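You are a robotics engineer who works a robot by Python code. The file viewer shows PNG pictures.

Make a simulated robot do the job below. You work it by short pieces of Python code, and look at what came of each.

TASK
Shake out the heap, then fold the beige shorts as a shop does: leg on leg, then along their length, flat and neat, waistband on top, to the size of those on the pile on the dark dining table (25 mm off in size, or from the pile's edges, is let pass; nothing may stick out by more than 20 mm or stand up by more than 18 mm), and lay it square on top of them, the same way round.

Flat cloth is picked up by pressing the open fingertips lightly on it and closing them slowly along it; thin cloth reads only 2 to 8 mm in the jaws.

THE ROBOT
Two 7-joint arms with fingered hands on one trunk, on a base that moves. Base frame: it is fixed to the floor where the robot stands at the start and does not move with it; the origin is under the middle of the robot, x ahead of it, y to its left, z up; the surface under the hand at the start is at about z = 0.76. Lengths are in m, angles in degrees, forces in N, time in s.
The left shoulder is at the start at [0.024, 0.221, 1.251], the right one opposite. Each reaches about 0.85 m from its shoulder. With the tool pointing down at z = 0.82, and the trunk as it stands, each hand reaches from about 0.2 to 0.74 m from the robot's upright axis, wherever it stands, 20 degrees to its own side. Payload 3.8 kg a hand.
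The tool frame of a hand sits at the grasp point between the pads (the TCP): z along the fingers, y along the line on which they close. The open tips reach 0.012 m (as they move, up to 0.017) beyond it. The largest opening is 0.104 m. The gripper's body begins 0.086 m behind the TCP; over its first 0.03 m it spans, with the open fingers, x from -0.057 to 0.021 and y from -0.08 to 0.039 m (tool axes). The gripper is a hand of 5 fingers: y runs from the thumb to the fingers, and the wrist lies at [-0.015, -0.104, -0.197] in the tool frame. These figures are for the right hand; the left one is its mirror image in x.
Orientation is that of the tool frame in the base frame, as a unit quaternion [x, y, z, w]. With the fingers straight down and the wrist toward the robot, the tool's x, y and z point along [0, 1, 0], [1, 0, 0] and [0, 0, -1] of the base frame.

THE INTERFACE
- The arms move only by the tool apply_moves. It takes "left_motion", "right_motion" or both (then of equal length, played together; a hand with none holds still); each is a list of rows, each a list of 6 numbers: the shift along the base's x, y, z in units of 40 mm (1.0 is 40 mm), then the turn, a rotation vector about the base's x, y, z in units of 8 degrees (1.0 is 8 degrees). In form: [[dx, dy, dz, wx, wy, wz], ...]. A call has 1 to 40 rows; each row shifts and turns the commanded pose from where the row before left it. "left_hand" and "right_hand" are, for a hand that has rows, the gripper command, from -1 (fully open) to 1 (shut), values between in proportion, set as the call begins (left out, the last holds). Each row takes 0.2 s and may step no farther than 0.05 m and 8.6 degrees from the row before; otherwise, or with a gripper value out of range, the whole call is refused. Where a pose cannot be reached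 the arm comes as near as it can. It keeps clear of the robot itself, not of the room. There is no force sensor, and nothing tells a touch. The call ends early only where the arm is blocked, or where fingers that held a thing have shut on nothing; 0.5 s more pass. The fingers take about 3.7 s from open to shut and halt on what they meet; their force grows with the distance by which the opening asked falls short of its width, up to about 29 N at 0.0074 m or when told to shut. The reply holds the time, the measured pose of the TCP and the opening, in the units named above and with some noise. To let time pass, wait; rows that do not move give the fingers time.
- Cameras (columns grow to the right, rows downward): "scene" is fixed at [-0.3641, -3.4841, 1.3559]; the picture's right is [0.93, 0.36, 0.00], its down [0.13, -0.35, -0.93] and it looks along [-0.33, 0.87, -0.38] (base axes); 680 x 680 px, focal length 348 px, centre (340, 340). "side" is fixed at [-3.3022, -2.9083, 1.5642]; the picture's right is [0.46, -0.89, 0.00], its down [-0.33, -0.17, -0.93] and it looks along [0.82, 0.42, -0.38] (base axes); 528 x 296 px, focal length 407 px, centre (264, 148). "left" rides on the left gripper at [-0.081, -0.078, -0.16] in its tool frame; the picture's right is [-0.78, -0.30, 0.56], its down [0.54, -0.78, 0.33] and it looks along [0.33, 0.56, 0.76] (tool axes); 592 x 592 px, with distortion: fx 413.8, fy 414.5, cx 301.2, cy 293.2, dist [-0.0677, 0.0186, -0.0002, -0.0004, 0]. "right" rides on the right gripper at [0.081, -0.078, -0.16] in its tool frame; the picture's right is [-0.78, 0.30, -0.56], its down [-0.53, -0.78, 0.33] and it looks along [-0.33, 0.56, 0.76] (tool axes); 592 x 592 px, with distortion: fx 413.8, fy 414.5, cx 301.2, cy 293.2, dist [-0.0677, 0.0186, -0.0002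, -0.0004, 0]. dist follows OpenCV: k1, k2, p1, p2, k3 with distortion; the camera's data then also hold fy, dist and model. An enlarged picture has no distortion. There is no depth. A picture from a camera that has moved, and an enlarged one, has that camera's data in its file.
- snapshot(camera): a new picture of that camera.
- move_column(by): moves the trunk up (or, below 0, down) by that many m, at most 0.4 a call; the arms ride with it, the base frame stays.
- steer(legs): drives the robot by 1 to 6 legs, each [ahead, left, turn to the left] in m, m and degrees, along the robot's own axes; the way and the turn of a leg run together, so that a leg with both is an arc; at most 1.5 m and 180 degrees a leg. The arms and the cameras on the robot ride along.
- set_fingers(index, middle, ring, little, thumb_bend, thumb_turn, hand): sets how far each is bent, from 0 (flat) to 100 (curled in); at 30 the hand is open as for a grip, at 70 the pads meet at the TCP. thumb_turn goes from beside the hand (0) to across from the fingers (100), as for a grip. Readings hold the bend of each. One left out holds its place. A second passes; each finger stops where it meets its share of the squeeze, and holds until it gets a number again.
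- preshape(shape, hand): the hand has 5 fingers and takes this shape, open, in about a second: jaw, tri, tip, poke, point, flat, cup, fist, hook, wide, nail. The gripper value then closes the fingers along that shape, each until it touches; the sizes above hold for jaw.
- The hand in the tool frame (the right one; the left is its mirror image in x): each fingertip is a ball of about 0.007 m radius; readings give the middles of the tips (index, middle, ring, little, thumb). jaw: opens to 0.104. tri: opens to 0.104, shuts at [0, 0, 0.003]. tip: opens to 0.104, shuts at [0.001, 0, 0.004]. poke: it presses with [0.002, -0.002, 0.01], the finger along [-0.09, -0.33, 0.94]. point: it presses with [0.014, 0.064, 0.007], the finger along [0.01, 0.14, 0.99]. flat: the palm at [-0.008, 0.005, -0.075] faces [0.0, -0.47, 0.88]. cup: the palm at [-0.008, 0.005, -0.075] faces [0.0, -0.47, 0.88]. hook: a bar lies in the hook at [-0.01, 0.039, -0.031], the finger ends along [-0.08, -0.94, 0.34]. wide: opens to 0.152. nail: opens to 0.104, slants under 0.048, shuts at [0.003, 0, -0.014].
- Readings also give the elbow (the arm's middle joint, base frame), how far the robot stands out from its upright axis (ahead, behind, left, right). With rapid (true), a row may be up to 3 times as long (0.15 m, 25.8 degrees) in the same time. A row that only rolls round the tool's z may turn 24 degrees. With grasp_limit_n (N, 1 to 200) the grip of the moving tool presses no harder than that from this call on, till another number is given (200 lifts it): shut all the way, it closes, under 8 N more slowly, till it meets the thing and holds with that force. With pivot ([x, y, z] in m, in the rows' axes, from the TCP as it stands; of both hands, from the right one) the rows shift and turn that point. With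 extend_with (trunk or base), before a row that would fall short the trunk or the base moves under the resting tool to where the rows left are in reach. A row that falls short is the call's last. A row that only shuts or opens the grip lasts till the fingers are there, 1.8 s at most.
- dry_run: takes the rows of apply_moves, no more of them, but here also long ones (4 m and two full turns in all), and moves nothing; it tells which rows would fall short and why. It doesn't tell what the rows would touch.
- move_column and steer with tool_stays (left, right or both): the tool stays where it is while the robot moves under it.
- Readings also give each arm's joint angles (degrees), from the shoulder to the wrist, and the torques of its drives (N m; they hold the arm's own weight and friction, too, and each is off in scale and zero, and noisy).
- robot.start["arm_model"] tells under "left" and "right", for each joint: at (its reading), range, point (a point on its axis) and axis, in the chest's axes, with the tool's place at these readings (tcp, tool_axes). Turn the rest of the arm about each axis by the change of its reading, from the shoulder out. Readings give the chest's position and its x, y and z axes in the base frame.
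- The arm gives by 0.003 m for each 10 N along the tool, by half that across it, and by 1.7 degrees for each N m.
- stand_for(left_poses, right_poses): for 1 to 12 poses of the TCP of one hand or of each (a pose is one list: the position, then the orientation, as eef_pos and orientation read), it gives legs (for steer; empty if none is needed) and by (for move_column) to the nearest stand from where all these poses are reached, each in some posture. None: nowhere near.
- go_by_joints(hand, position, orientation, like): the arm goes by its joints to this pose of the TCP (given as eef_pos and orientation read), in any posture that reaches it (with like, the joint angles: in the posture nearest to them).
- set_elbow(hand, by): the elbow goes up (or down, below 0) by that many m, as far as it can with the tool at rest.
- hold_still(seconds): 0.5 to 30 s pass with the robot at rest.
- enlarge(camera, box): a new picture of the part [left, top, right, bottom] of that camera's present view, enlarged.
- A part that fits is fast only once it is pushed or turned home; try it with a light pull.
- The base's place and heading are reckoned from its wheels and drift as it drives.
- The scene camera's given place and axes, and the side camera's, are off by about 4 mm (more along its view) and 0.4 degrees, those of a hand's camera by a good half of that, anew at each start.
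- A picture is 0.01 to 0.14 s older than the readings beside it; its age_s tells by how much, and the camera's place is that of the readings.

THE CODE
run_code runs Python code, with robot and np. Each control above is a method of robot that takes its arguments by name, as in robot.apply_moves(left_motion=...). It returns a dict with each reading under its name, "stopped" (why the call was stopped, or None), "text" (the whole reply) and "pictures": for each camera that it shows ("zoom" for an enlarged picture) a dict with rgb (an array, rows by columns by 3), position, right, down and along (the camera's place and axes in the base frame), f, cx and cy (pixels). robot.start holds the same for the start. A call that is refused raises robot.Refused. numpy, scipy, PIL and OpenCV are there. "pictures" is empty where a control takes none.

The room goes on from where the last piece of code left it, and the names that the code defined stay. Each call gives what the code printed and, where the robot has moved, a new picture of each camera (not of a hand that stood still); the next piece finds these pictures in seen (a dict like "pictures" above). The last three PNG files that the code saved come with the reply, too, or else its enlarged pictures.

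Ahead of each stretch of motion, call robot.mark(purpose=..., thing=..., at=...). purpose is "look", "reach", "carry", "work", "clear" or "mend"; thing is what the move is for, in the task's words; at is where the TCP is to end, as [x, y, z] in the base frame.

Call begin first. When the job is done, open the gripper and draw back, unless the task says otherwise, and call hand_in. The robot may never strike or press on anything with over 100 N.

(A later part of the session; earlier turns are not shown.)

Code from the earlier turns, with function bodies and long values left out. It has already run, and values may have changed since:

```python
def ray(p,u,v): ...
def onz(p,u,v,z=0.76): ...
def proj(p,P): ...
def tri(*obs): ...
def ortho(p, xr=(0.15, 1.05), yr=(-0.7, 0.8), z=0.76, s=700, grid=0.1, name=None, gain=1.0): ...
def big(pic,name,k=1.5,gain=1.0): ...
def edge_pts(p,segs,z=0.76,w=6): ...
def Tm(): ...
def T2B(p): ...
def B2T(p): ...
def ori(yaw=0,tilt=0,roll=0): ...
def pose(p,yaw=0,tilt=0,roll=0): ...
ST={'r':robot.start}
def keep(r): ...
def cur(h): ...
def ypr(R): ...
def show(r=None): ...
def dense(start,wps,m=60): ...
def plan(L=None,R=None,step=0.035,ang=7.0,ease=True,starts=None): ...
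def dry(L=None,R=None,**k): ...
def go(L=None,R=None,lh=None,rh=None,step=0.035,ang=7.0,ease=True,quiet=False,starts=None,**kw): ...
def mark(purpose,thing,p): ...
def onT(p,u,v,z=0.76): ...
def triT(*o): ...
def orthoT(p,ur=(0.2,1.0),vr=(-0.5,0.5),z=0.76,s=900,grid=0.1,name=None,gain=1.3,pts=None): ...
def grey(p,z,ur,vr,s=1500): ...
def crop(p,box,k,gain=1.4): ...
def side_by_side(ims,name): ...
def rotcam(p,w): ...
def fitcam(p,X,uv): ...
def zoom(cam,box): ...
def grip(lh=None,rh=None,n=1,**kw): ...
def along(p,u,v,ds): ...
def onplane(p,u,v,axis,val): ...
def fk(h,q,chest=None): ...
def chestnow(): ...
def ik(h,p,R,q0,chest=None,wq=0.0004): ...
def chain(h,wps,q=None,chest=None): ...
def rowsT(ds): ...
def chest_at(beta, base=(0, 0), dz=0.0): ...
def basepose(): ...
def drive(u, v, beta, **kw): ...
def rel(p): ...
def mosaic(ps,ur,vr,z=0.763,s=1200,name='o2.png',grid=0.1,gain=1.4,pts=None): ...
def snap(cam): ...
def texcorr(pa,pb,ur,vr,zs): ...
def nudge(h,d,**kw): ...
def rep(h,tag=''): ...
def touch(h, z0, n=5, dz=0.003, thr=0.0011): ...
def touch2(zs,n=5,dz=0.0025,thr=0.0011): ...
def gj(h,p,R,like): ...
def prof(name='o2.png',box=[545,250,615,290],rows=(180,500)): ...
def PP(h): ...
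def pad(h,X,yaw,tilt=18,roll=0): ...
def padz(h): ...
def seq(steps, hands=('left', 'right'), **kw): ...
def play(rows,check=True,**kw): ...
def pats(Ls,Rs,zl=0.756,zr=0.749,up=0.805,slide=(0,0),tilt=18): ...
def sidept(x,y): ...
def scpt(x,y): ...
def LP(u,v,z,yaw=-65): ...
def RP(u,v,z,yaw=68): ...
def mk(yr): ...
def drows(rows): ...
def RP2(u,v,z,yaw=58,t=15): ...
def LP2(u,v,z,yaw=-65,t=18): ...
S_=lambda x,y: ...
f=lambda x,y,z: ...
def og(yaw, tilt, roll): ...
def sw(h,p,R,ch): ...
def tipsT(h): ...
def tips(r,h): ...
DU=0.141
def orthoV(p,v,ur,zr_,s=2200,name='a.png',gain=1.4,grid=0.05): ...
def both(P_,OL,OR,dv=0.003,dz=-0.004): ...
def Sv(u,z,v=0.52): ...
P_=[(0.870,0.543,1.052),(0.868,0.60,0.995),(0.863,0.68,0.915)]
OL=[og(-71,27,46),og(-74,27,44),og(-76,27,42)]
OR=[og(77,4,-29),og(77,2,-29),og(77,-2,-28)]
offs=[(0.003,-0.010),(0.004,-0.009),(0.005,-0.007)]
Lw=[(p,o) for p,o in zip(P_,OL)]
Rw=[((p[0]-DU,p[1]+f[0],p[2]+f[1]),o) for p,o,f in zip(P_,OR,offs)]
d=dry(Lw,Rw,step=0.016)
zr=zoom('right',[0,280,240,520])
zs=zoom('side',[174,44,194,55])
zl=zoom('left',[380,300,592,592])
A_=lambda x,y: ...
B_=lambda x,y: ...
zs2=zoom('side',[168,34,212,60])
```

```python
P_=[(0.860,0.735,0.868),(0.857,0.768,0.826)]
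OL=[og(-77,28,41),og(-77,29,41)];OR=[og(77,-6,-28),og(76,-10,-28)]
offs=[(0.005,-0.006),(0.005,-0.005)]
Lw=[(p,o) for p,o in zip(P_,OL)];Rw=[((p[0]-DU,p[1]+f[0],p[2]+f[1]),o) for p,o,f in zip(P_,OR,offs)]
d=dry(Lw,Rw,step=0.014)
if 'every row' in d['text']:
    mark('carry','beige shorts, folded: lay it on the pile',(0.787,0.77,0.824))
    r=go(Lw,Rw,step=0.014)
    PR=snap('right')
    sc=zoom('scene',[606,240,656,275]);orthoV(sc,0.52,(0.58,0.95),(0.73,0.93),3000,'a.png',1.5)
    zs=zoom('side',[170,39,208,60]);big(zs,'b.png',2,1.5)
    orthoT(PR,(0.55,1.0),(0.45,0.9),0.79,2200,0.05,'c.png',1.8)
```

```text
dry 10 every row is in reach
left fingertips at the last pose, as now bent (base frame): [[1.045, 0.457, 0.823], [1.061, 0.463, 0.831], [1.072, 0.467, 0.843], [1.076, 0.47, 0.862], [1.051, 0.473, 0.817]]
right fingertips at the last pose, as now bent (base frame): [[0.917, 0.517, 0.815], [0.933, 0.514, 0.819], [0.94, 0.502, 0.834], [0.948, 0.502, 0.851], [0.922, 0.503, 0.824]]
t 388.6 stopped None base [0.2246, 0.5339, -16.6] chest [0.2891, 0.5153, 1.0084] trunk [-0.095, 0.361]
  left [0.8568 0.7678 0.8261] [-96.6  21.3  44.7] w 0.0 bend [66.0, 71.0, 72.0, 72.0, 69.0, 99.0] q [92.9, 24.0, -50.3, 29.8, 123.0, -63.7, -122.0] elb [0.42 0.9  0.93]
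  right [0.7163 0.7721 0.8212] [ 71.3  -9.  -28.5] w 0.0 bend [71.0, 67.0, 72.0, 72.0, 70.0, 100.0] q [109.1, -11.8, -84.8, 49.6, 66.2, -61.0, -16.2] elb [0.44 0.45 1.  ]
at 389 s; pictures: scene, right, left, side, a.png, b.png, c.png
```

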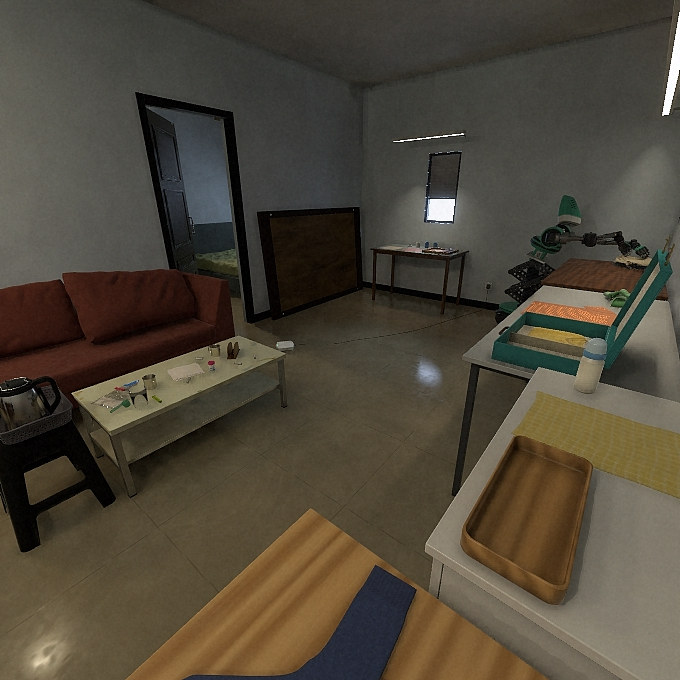

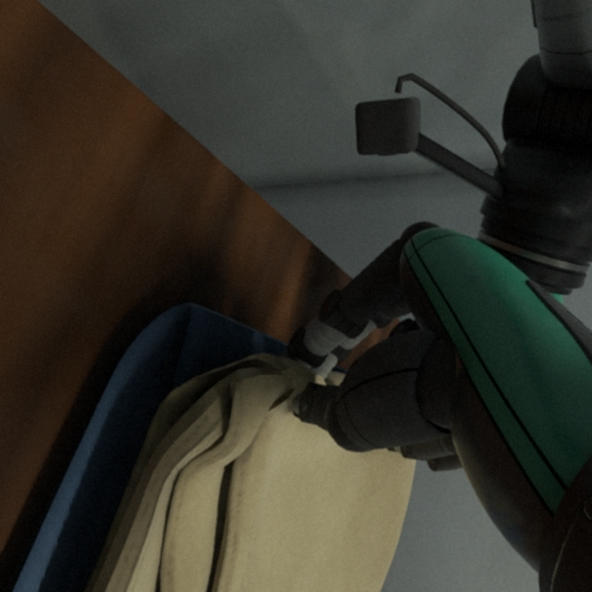

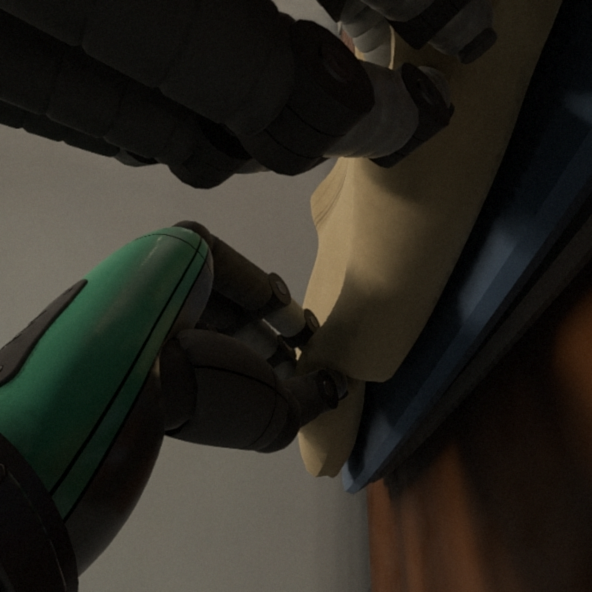

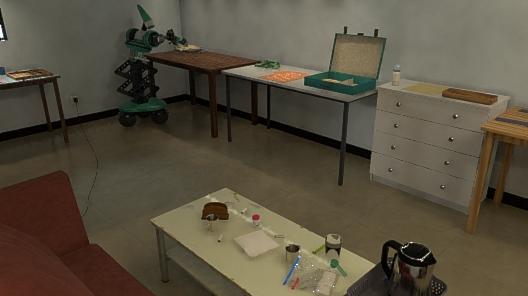

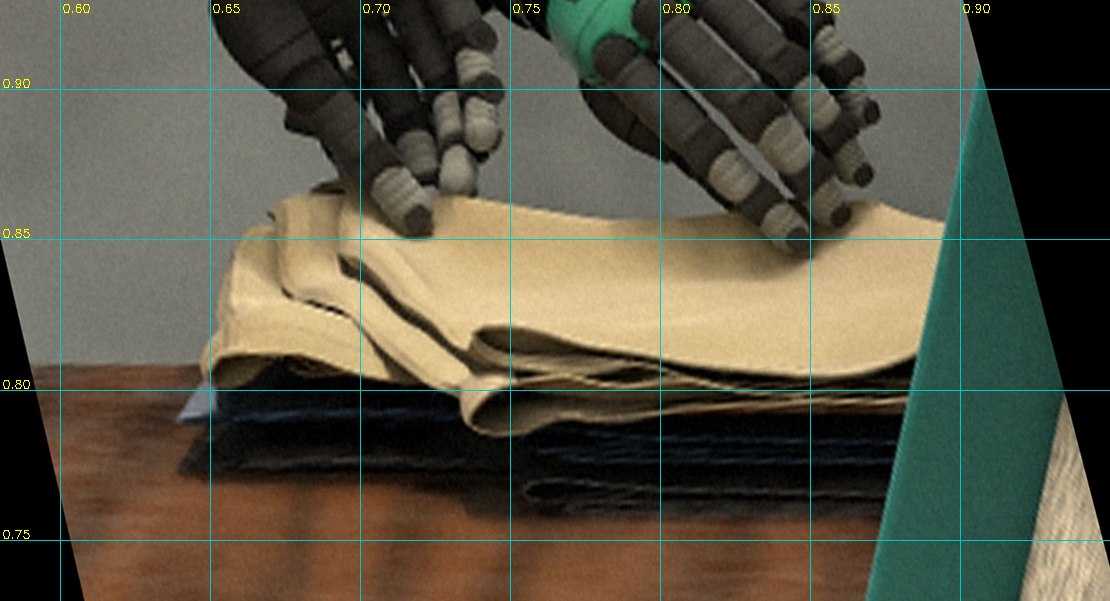

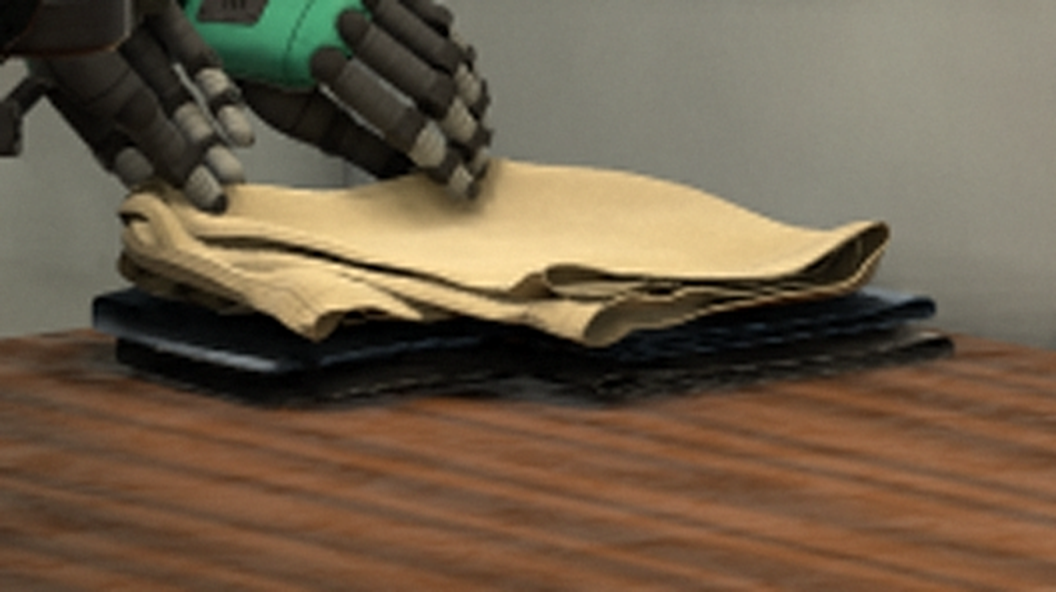

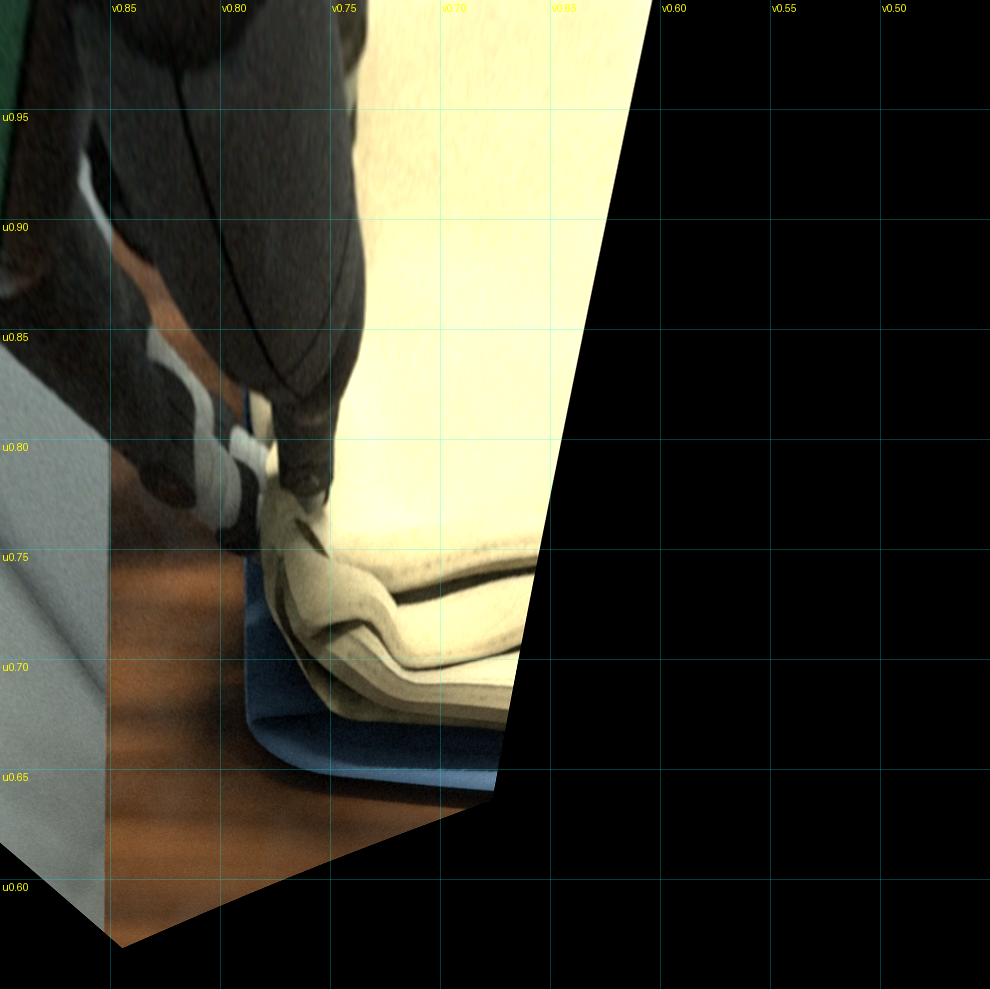

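```python
B_=lambda x,y:(zs,x/2,y/2)
print('near low waist',triT(B_(586,333),Sv(0.735,0.792)))
print('near top waist',triT(B_(545,278),Sv(0.738,0.815)))
print('inner hem corner',triT(B_(315,335),Sv(0.652,0.803)))
print('far waist',[onT(zs,888/2,228/2,z).round(3) for z in (0.805,0.81,0.815,0.82,0.825)])
print('pile far waist',[onT(zs,933/2,300/2,z).round(3) for z in (0.783,0.786,0.789)])
PL=snap('left');zl=zoom('left',[270,150,592,520]);big(zl,'a.png',1.8,2.6);print(B2T(PL['position']))
print('far waist L+side',triT((PL,310,200),B_(888,228)))
print('far fold corner',triT((PL,320,477),B_(500,160)))
print('pile far fold corner',[onT(PL,342,478,z).round(3) for z in (0.783,0.786,0.789)])
```

```text
near low waist (array([0.7351, 0.4945, 0.7954]), [0.0005, 0.0005])
near top waist (array([0.7382, 0.5276, 0.8148]), [0.0005, 0.0005])
inner hem corner (array([0.651 , 0.5827, 0.7943]), [0.0003, 0.0003])
far waist [array([0.983, 0.602, 0.805]), array([0.962, 0.573, 0.81 ]), array([0.941, 0.544, 0.815]), array([0.919, 0.515, 0.82 ]), array([0.898, 0.486, 0.825])]
pile far waist [array([0.951, 0.527, 0.783]), array([0.939, 0.51 , 0.786]), array([0.927, 0.494, 0.789])]
[0.69827652 0.87886174 0.8514    ]
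far waist L+side (array([0.9206, 0.5161, 0.8212]), [0.0014, 0.0014])
far fold corner (array([0.9032, 0.7976, 0.8184]), [0.0072, 0.0072])
pile far fold corner [array([0.97 , 0.769, 0.783]), array([0.958, 0.774, 0.786]), array([0.946, 0.779, 0.789])]
at 389 s; pictures: a.png
```

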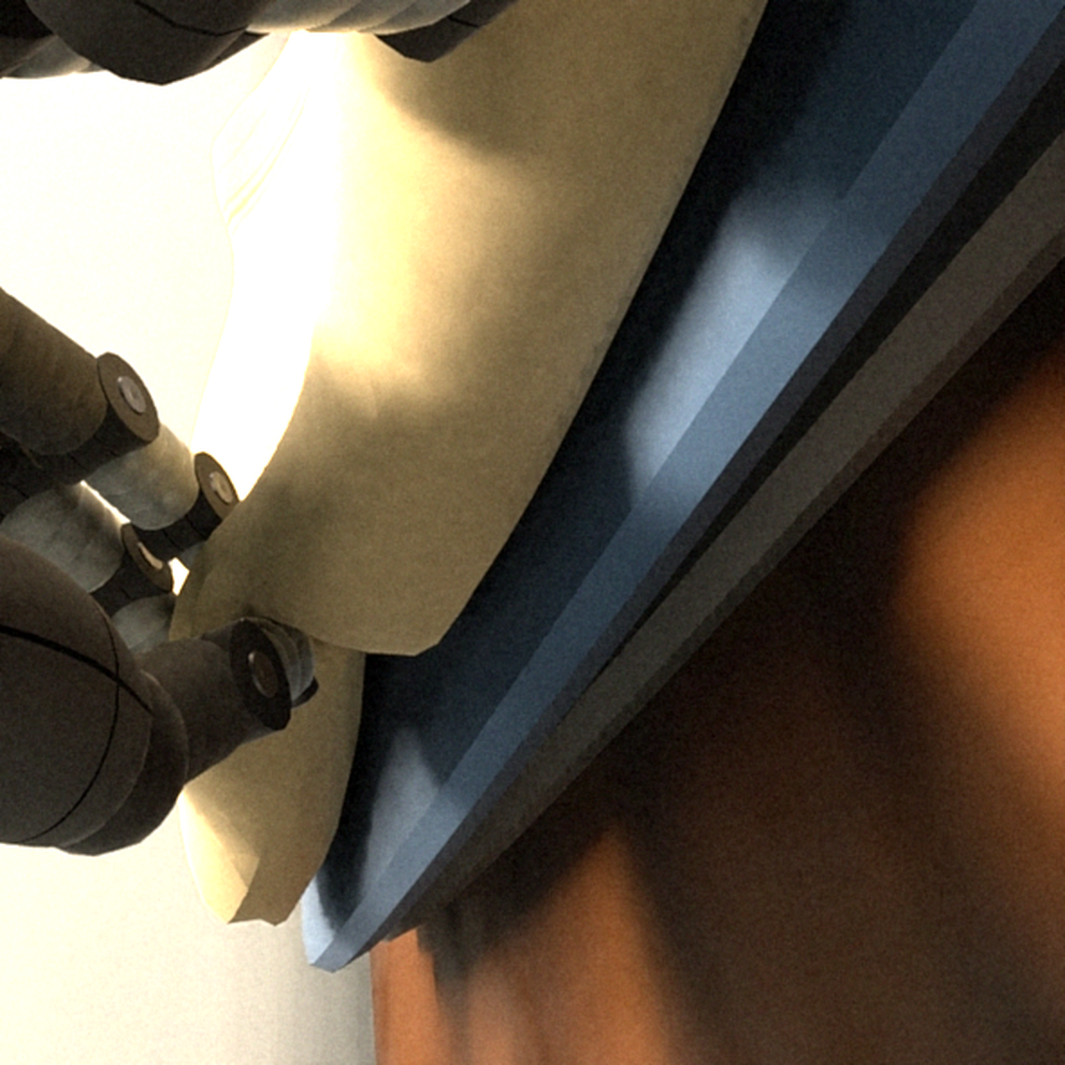

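```python
Lw=[((0.860,0.780,0.813),og(-77,30,42))];Rw=[((0.719,0.785,0.808),og(76,-11,-28))]
Lo=[((0.858,0.815,0.816),og(-72,28,43)),((0.83,0.84,0.85),og(-60,24,38)),((0.76,0.80,0.93),og(-35,18,15))]
Ro=[((0.717,0.818,0.812),og(73,-5,-30)),((0.695,0.82,0.85),og(66,2,-28)),((0.66,0.66,0.93),og(45,10,-12))]
d=dry(Lw,Rw,step=0.008);d2=dry(Lw+Lo,Rw+Ro,step=0.02)
if 'every row' in d['text']:
    mark('carry','beige shorts, folded: lay it on the pile',(0.79,0.782,0.81))
    r=go(Lw,Rw,step=0.008)
    sc=zoom('scene',[606,240,656,275]);orthoV(sc,0.52,(0.58,0.95),(0.73,0.93),3000,'a.png',1.5)
    zs=zoom('side',[170,39,208,60]);big(zs,'b.png',2,1.5)
    zl=zoom('left',[270,150,592,520]);big(zl,'c.png',1.5,2.6)
```

```text
dry 3 left hand would fall short: row 3 (row 3: the arm is stretched; short by 0.003 m and 0.0 degrees; the last pose is in reach with the trunk moved by -0.05 m; with extend_with the robot looks for a place from which the rows are in reach)
left fingertips at the last pose, as now bent (base frame): [[1.052, 0.468, 0.809], [1.068, 0.473, 0.818], [1.079, 0.477, 0.83], [1.082, 0.481, 0.849], [1.059, 0.484, 0.804]]
right fingertips at the last pose, as now bent (base frame): [[0.924, 0.528, 0.803], [0.94, 0.526, 0.806], [0.947, 0.513, 0.821], [0.955, 0.513, 0.838], [0.929, 0.514, 0.812]]
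dry 16 every row is in reach
left fingertips at the last pose, as now bent (base frame): [[0.971, 0.516, 0.927], [0.98, 0.533, 0.929], [0.989, 0.545, 0.937], [0.998, 0.553, 0.952], [0.961, 0.531, 0.923]]
right fingertips at the last pose, as now bent (base frame): [[0.83, 0.431, 0.926], [0.844, 0.421, 0.927], [0.844, 0.402, 0.936], [0.848, 0.392, 0.95], [0.828, 0.413, 0.928]]
at 389 s; pictures: scene, side
```

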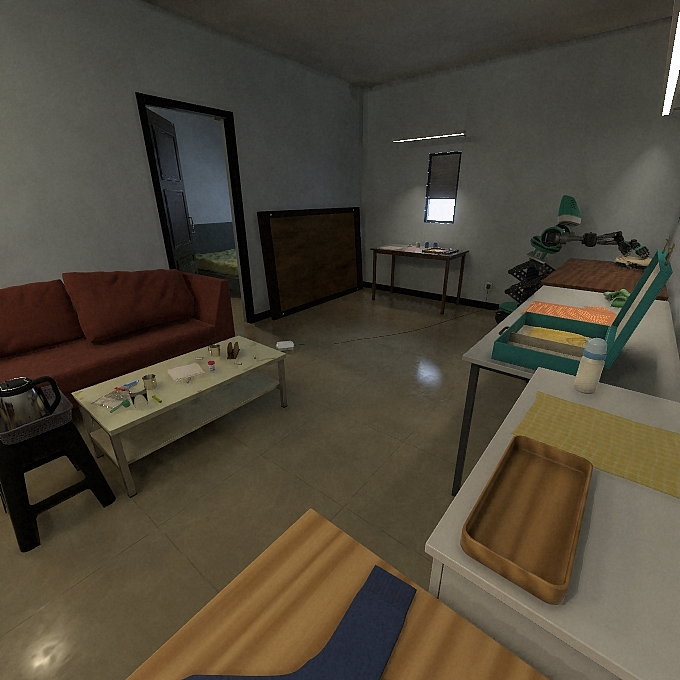

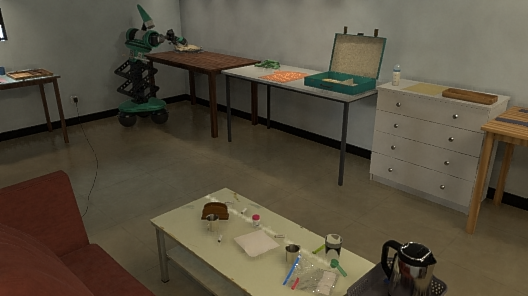

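```python
Lw=[((0.859,0.780,0.814),og(-74,30,42))];Rw=[((0.718,0.785,0.808),og(76,-11,-28))]
d=dry(Lw,Rw,step=0.008)
if 'every row' in d['text']:
    mark('carry','beige shorts, folded: lay it on the pile',(0.79,0.782,0.81))
    r=go(Lw,Rw,step=0.008)
    sc=zoom('scene',[606,240,656,275]);orthoV(sc,0.52,(0.58,0.95),(0.73,0.93),3000,'a.png',1.5)
    zs=zoom('side',[170,39,208,60]);big(zs,'b.png',2,1.5)
    zl=zoom('left',[270,150,592,520]);big(zl,'c.png',1.5,2.6)
```

```text
dry 3 every row is in reach
left fingertips at the last pose, as now bent (base frame): [[1.052, 0.468, 0.811], [1.067, 0.474, 0.819], [1.078, 0.479, 0.832], [1.081, 0.482, 0.851], [1.057, 0.484, 0.805]]
right fingertips at the last pose, as now bent (base frame): [[0.923, 0.529, 0.803], [0.939, 0.526, 0.806], [0.946, 0.514, 0.821], [0.954, 0.514, 0.838], [0.928, 0.514, 0.812]]
t 389.8 stopped None base [0.2246, 0.5339, -16.6] chest [0.2882, 0.5149, 1.0088] trunk [-0.095, 0.361]
  left [0.8586 0.7794 0.816 ] [-95.4  22.   46.1] w 0.0 bend [66.0, 71.0, 72.0, 72.0, 70.0, 99.0] q [90.7, 25.0, -48.6, 30.4, 123.7, -62.2, -124.1] elb [0.42 0.91 0.93]
  right [0.7175 0.7851 0.8087] [ 70.8  -9.6 -28.3] w 0.0 bend [71.0, 67.0, 72.0, 72.0, 70.0, 100.0] q [107.9, -16.5, -84.9, 42.5, 66.1, -59.8, -17.9] elb [0.43 0.47 0.99]
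at 390 s; pictures: scene, right, left, side, a.png, b.png, c.png
```

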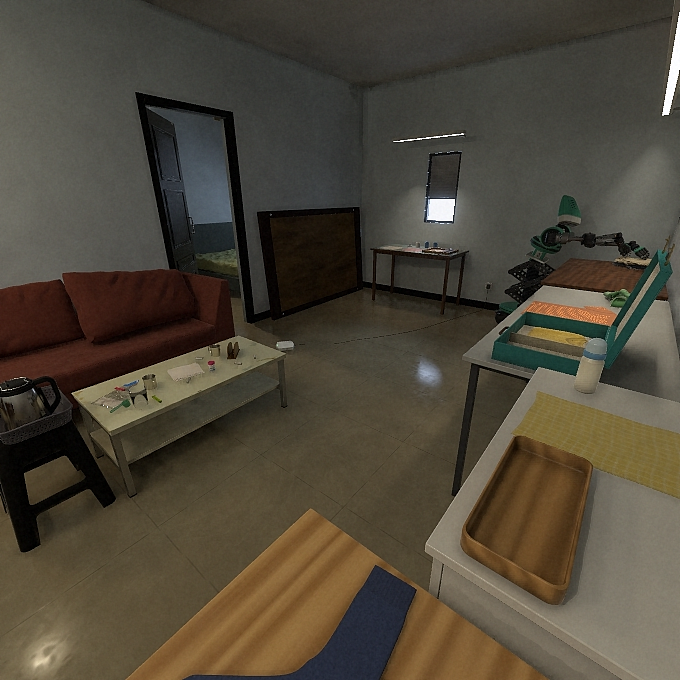

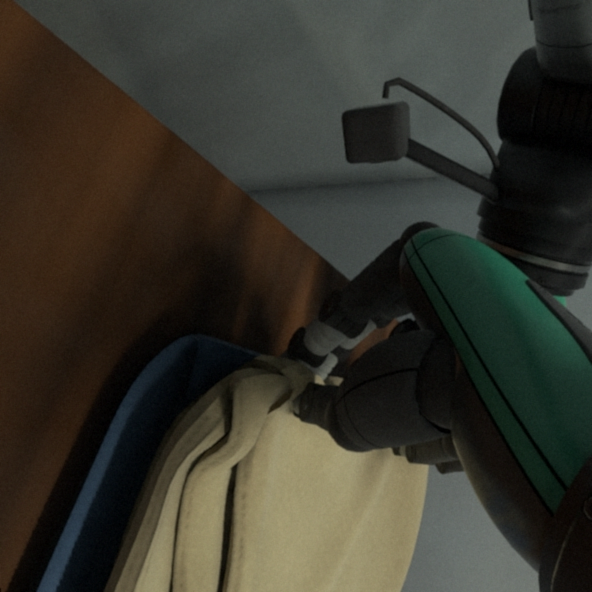

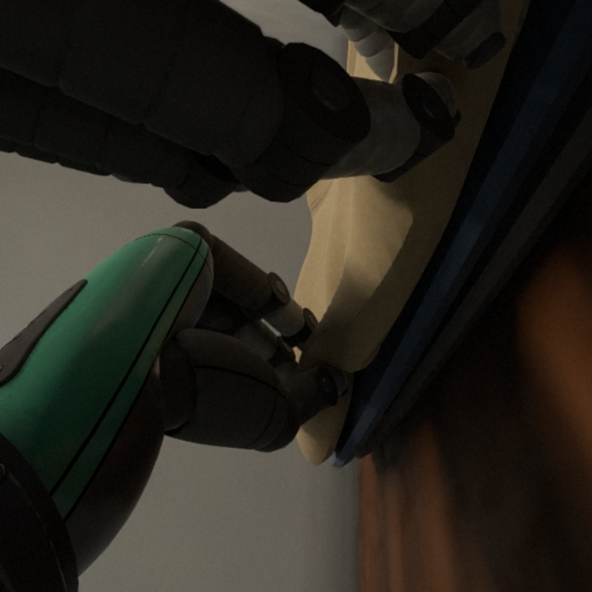

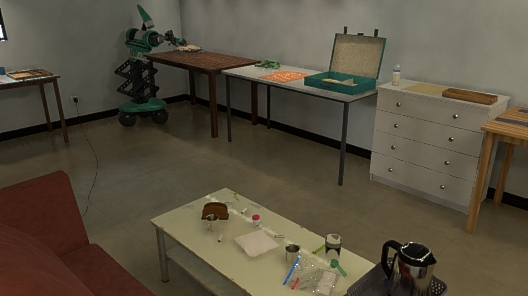

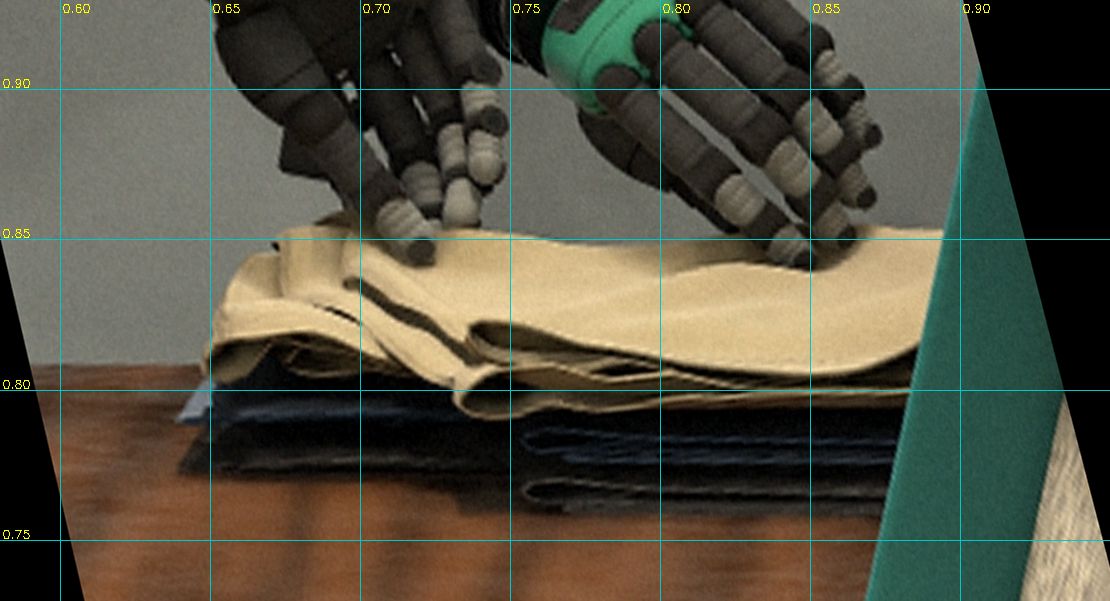

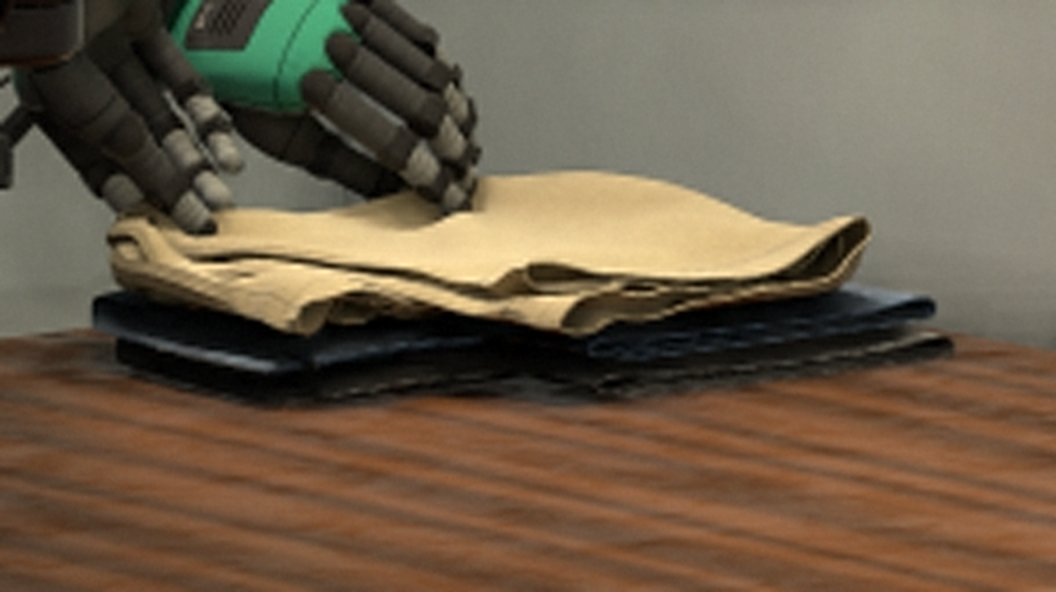

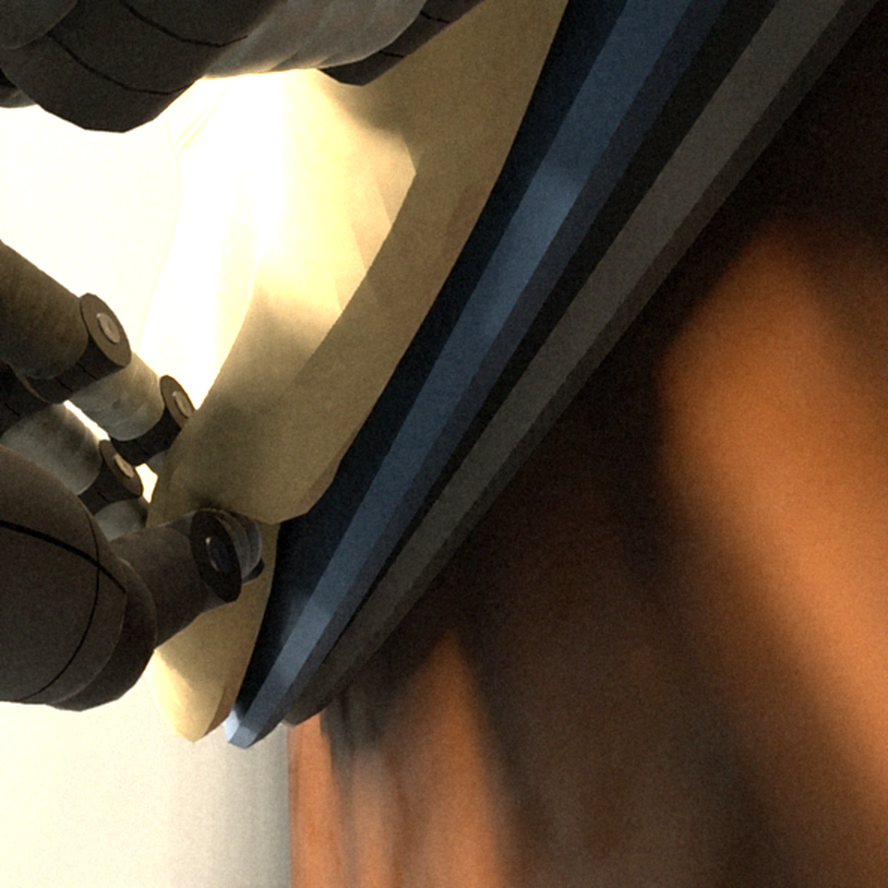

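```python
PR=snap('right')
a=onT(PR,262,191,0.7);c=B2T(PR['position']);d_=a-c
for uw in (1.0,1.03,1.06): print(uw,(c+d_*(uw-c[0])/d_[0]).round(3))
Lo=[((0.857,0.812,0.819),og(-71,29,43)),((0.83,0.825,0.86),og(-60,24,38)),((0.78,0.80,0.93),og(-42,16,20)),((0.74,0.80,0.98),og(-30,8,5))]
Ro=[((0.717,0.815,0.814),og(73,-6,-30)),((0.695,0.80,0.86),og(68,0,-28)),((0.66,0.66,0.93),og(52,6,-15)),((0.68,0.48,0.98),og(32,8,-4))]
d2=dry(Lo,Ro,step=0.02)
chain('left',Lo);chain('right',Ro)
```

```text
1.0 [1.    1.076 0.44 ]
1.03 [1.03  1.096 0.407]
1.06 [1.06  1.116 0.374]
dry 23 every row is in reach
left fingertips at the last pose, as now bent (base frame): [[0.953, 0.523, 0.974], [0.959, 0.541, 0.974], [0.97, 0.554, 0.981], [0.981, 0.562, 0.994], [0.941, 0.536, 0.975]]
right fingertips at the last pose, as now bent (base frame): [[0.796, 0.253, 0.976], [0.807, 0.24, 0.975], [0.802, 0.221, 0.981], [0.806, 0.208, 0.995], [0.79, 0.235, 0.977]]
l [0.86 0.81 0.82] q [  88.   30.  -49.   38.  123.  -58. -121.] err 0.000 0.0 elb [0.4  0.93 0.92] wr [0.73 0.97 0.92]
l [0.83 0.82 0.86] q [ 88.  46. -57.  68. 108. -41. -83.] err 0.000 0.0 elb [0.36 1.   0.93] wr [0.68 0.94 0.98]
l [0.78 0.8  0.93] q [100.  49. -62.  84.  78. -55. -21.] err 0.000 0.0 elb [0.36 1.01 0.98] wr [0.64 0.87 1.09]
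l [0.74 0.8  0.98] q [109.  47. -62.  82.  80. -73.   0.] err 0.000 0.0 elb [0.37 1.   1.01] wr [0.63 0.86 1.16]
r [0.72 0.82 0.81] q [108. -20. -86.  39.  63. -55. -14.] err 0.000 0.0 elb [0.42 0.49 0.99] wr [0.61 0.76 1.  ]
r [0.7  0.8  0.86] q [111.  -9. -83.  59.  61. -59.  -2.] err 0.000 0.0 elb [0.44 0.44 1.01] wr [0.58 0.73 1.04]
r [0.66 0.66 0.93] q [112.  20. -74.  92.  66. -71.  17.] err 0.000 0.0 elb [0.44 0.29 1.02] wr [0.56 0.58 1.11]
r [0.68 0.48 0.98] q [111.  44. -65.  99.  75. -76.  22.] err 0.000 0.0 elb [0.39 0.18 1.02] wr [0.57 0.41 1.16]
at 390 s; pictures: scene, side
```

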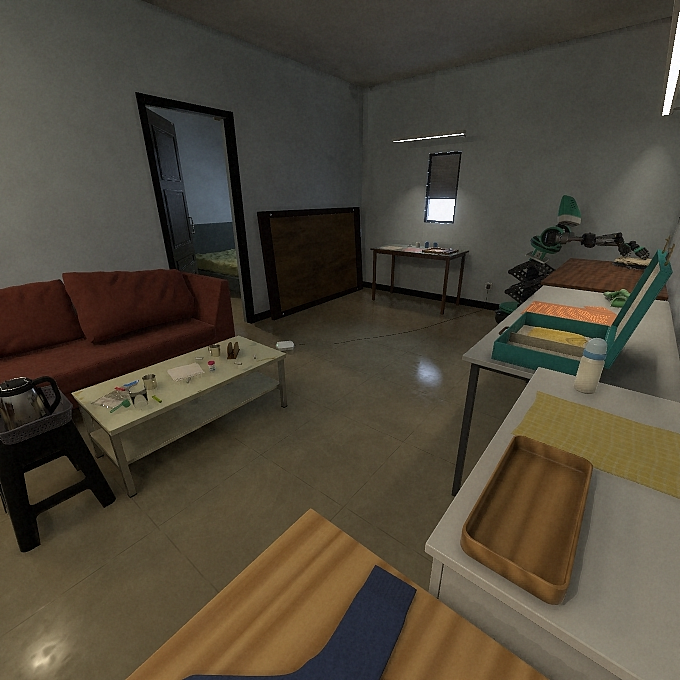

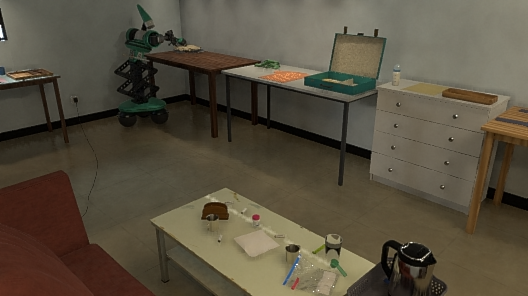

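```python
Lo=[((0.857,0.808,0.819),og(-72,29,43)),((0.848,0.812,0.862),og(-64,24,38)),((0.825,0.79,0.925),og(-48,14,20)),((0.785,0.775,0.975),og(-34,4,4))]
Ro=[((0.717,0.812,0.814),og(73,-6,-30)),((0.70,0.795,0.862),og(68,0,-28)),((0.675,0.65,0.93),og(54,4,-15)),((0.68,0.49,0.975),og(36,4,-4))]
d2=dry(Lo,Ro,step=0.02)
q=None;ok=True
for p,R in Lo:
    q,e,ea,pts=ik('left',np.array(p),R,q if q is not None else ST['r']['left_joint angles']);print(pts[3].round(2));ok&=pts[3][1]<0.985
if ok and 'every row' in d2['text']:
    mark('clear','beige shorts, folded: let go of the fold',(0.73,0.63,0.975))
    r=grip(lh=0.45,rh=0.45,n=3);show(r)
    r=go(Lo[:1],Ro[:1],step=0.012,quiet=True)
    r=go(Lo[1:],Ro[1:],step=0.03);print(r['stands out'])
    PL=snap('left');PR=snap('right')
    sc=zoom('scene',[606,240,656,275]);orthoV(sc,0.52,(0.58,0.95),(0.73,0.93),3000,'a.png',1.5)
    zs=zoom('side',[170,39,208,60]);big(zs,'b.png',2,1.5)
    mosaic([PL,PR],(0.55,1.0),(0.45,0.9),0.80,2200,'c.png',0.05,1.4)
```

```text
dry 22 every row is in reach
left fingertips at the last pose, as now bent (base frame): [[0.987, 0.485, 0.968], [0.995, 0.502, 0.969], [1.006, 0.515, 0.975], [1.019, 0.522, 0.988], [0.976, 0.498, 0.97]]
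right fingertips at the last pose, as now bent (base frame): [[0.798, 0.263, 0.971], [0.81, 0.25, 0.969], [0.807, 0.231, 0.976], [0.812, 0.219, 0.989], [0.794, 0.244, 0.972]]
[0.4  0.93 0.92]
[0.38 0.97 0.94]
[0.39 0.97 0.99]
[0.4  0.94 1.04]
t 392.0 stopped None base [0.2246, 0.5339, -16.6] chest [0.2892, 0.5154, 1.0085] trunk [-0.095, 0.361]
  left [0.8588 0.78   0.8142] [-95.3  22.   46.1] w 0.0304 bend [59.0, 59.0, 59.0, 59.0, 58.0, 100.0] q [90.6, 25.0, -48.7, 30.6, 123.6, -62.0, -124.0] elb [0.42 0.91 0.93]
  right [0.7185 0.7862 0.8075] [ 70.9  -9.5 -28.2] w 0.03 bend [59.0, 59.0, 59.0, 59.0, 59.0, 100.0] q [107.9, -16.8, -84.8, 41.9, 66.2, -59.6, -18.3] elb [0.43 0.48 0.99]
t 396.1 stopped None base [0.2246, 0.5339, -16.6] chest [0.2892, 0.5151, 1.0081] trunk [-0.095, 0.361]
  left [0.7851 0.7746 0.9748] [-34.2   3.7   4.2] w 0.0302 bend [59.0, 59.0, 59.0, 59.0, 58.0, 100.0] q [120.2, 34.7, -77.1, 60.6, 90.8, -70.0, -9.8] elb [0.4  0.95 1.05]
  right [0.68   0.4888 0.9753] [36.   3.8 -4.2] w 0.0298 bend [59.0, 59.0, 59.0, 59.0, 59.0, 100.0] q [115.9, 41.9, -70.1, 94.6, 80.8, -76.1, 17.1] elb [0.39 0.19 1.03]
[0.8, 0.36, 0.43, 0.47]
at 396 s; pictures: scene, right, left, side, a.png, b.png, c.png
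```

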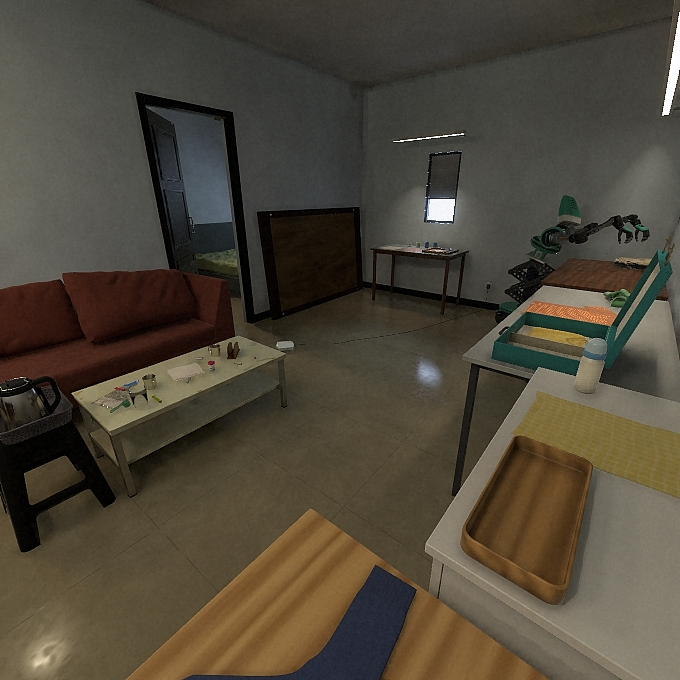

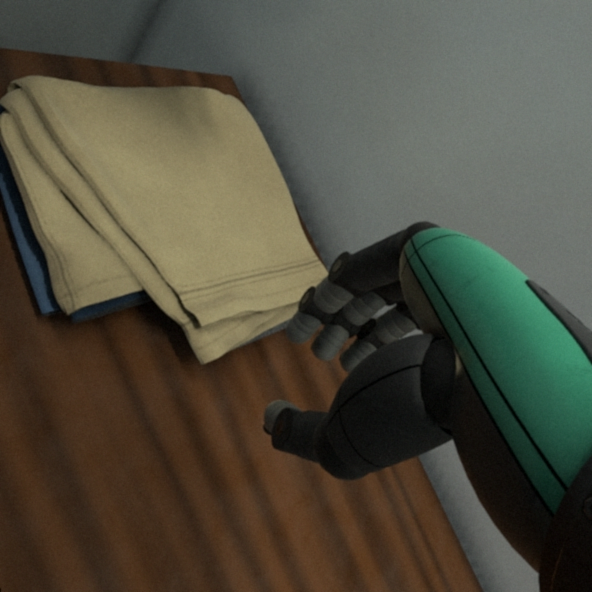

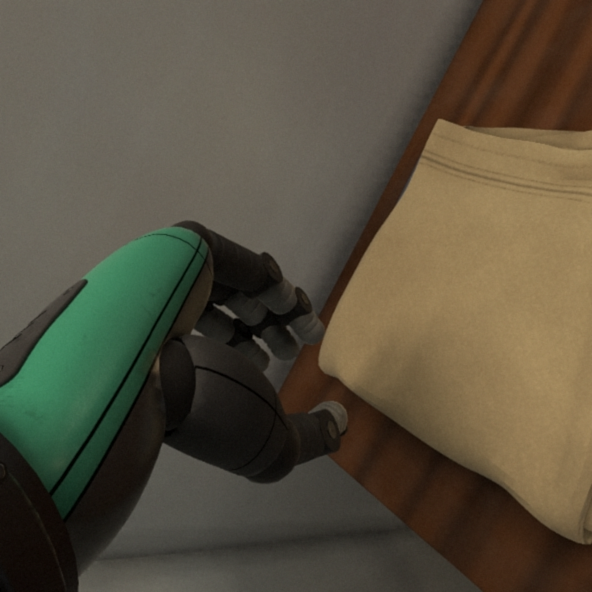

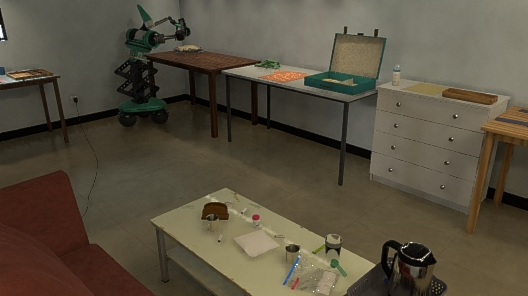

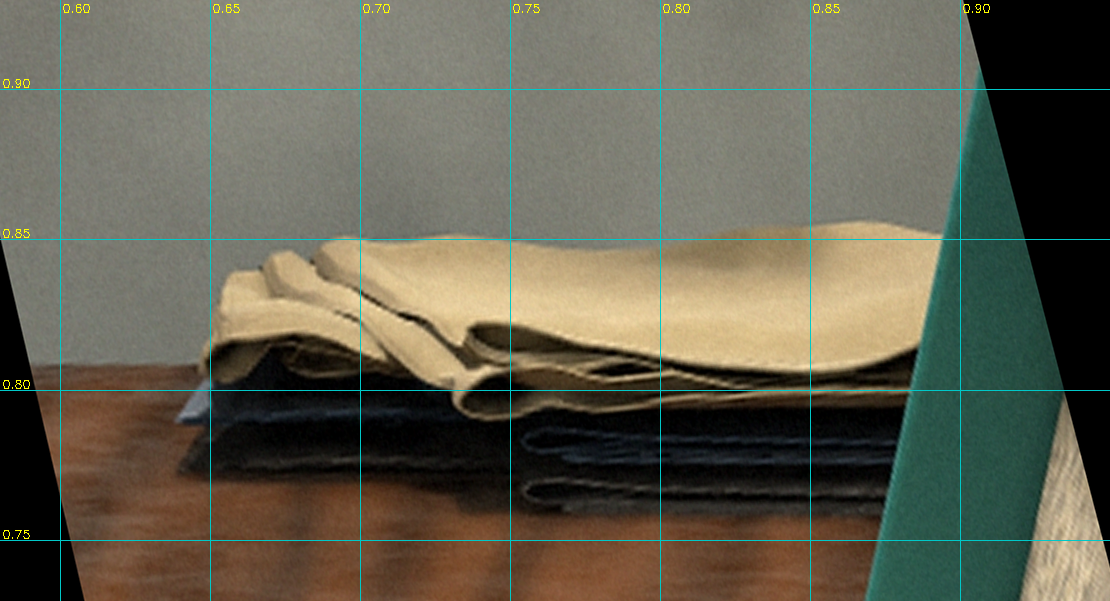

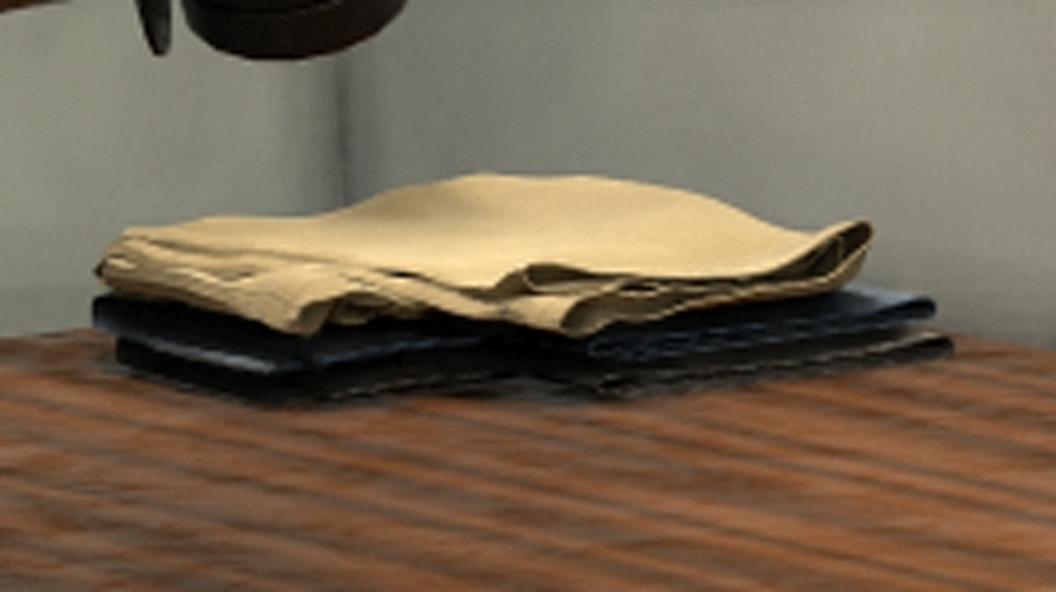

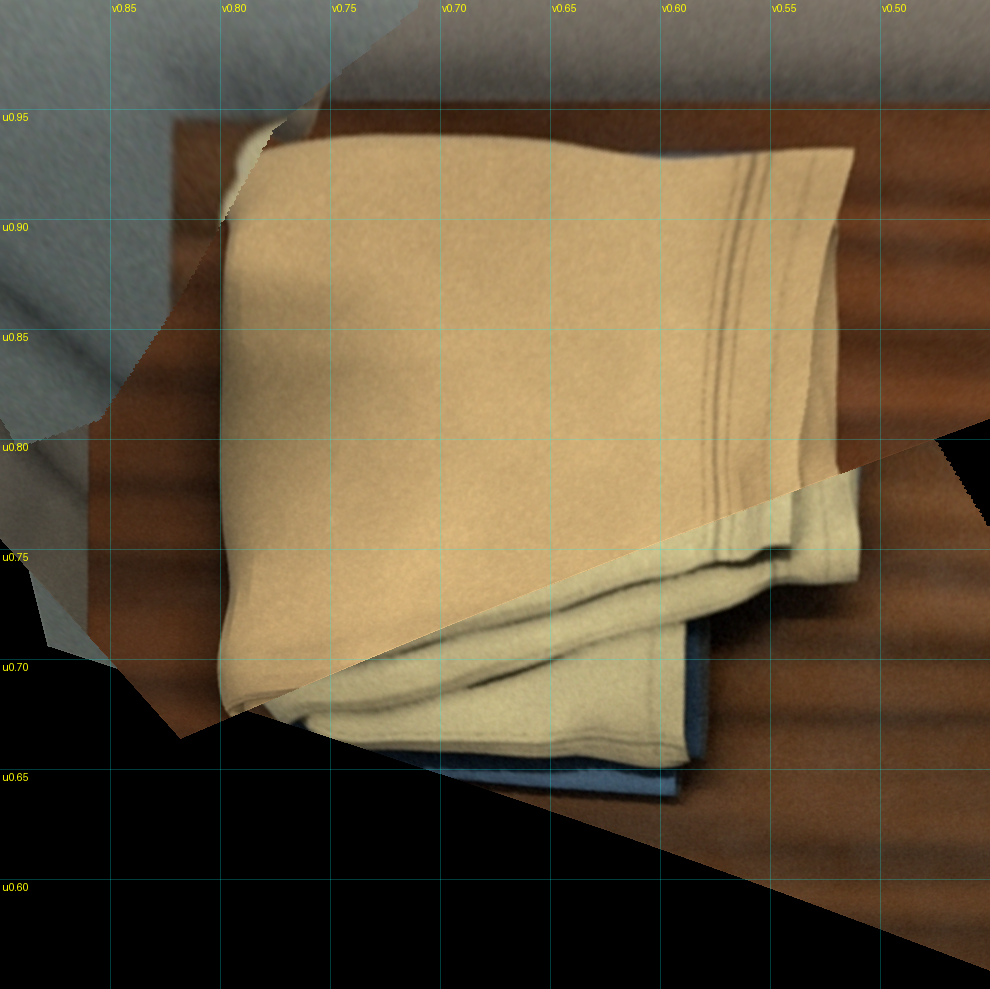

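```python
orthoT(PL,(0.6,1.0),(0.47,0.87),0.805,2500,0.05,'a.png',1.5)
orthoT(PR,(0.6,1.0),(0.47,0.87),0.80,2500,0.05,'b.png',1.7)
zr=zoom('right',[0,60,340,400]);big(zr,'c.png',1.8,1.8)
print(B2T(PL['position']),B2T(PR['position']))
B_=lambda x,y:(zs,x/2,y/2)
print('far waist',triT((PL,439,120),B_(871,224)))
print('far fold',triT((PL,320,362),(PR,234,97)))
print('near fold top',triT((PL,583,540),(PR,20,78)))
```

```text
[0.65979062 0.74684236 1.1233    ] [0.55485518 0.51244355 1.1232    ]
far waist (array([0.9163, 0.5259, 0.8194]), [0.0022, 0.0022])
far fold (array([0.9309, 0.7914, 0.7964]), [0.0041, 0.0041])
near fold top (array([0.6841, 0.791 , 0.8089]), [0.0073, 0.0073])
at 396 s; pictures: a.png, b.png, c.png
```

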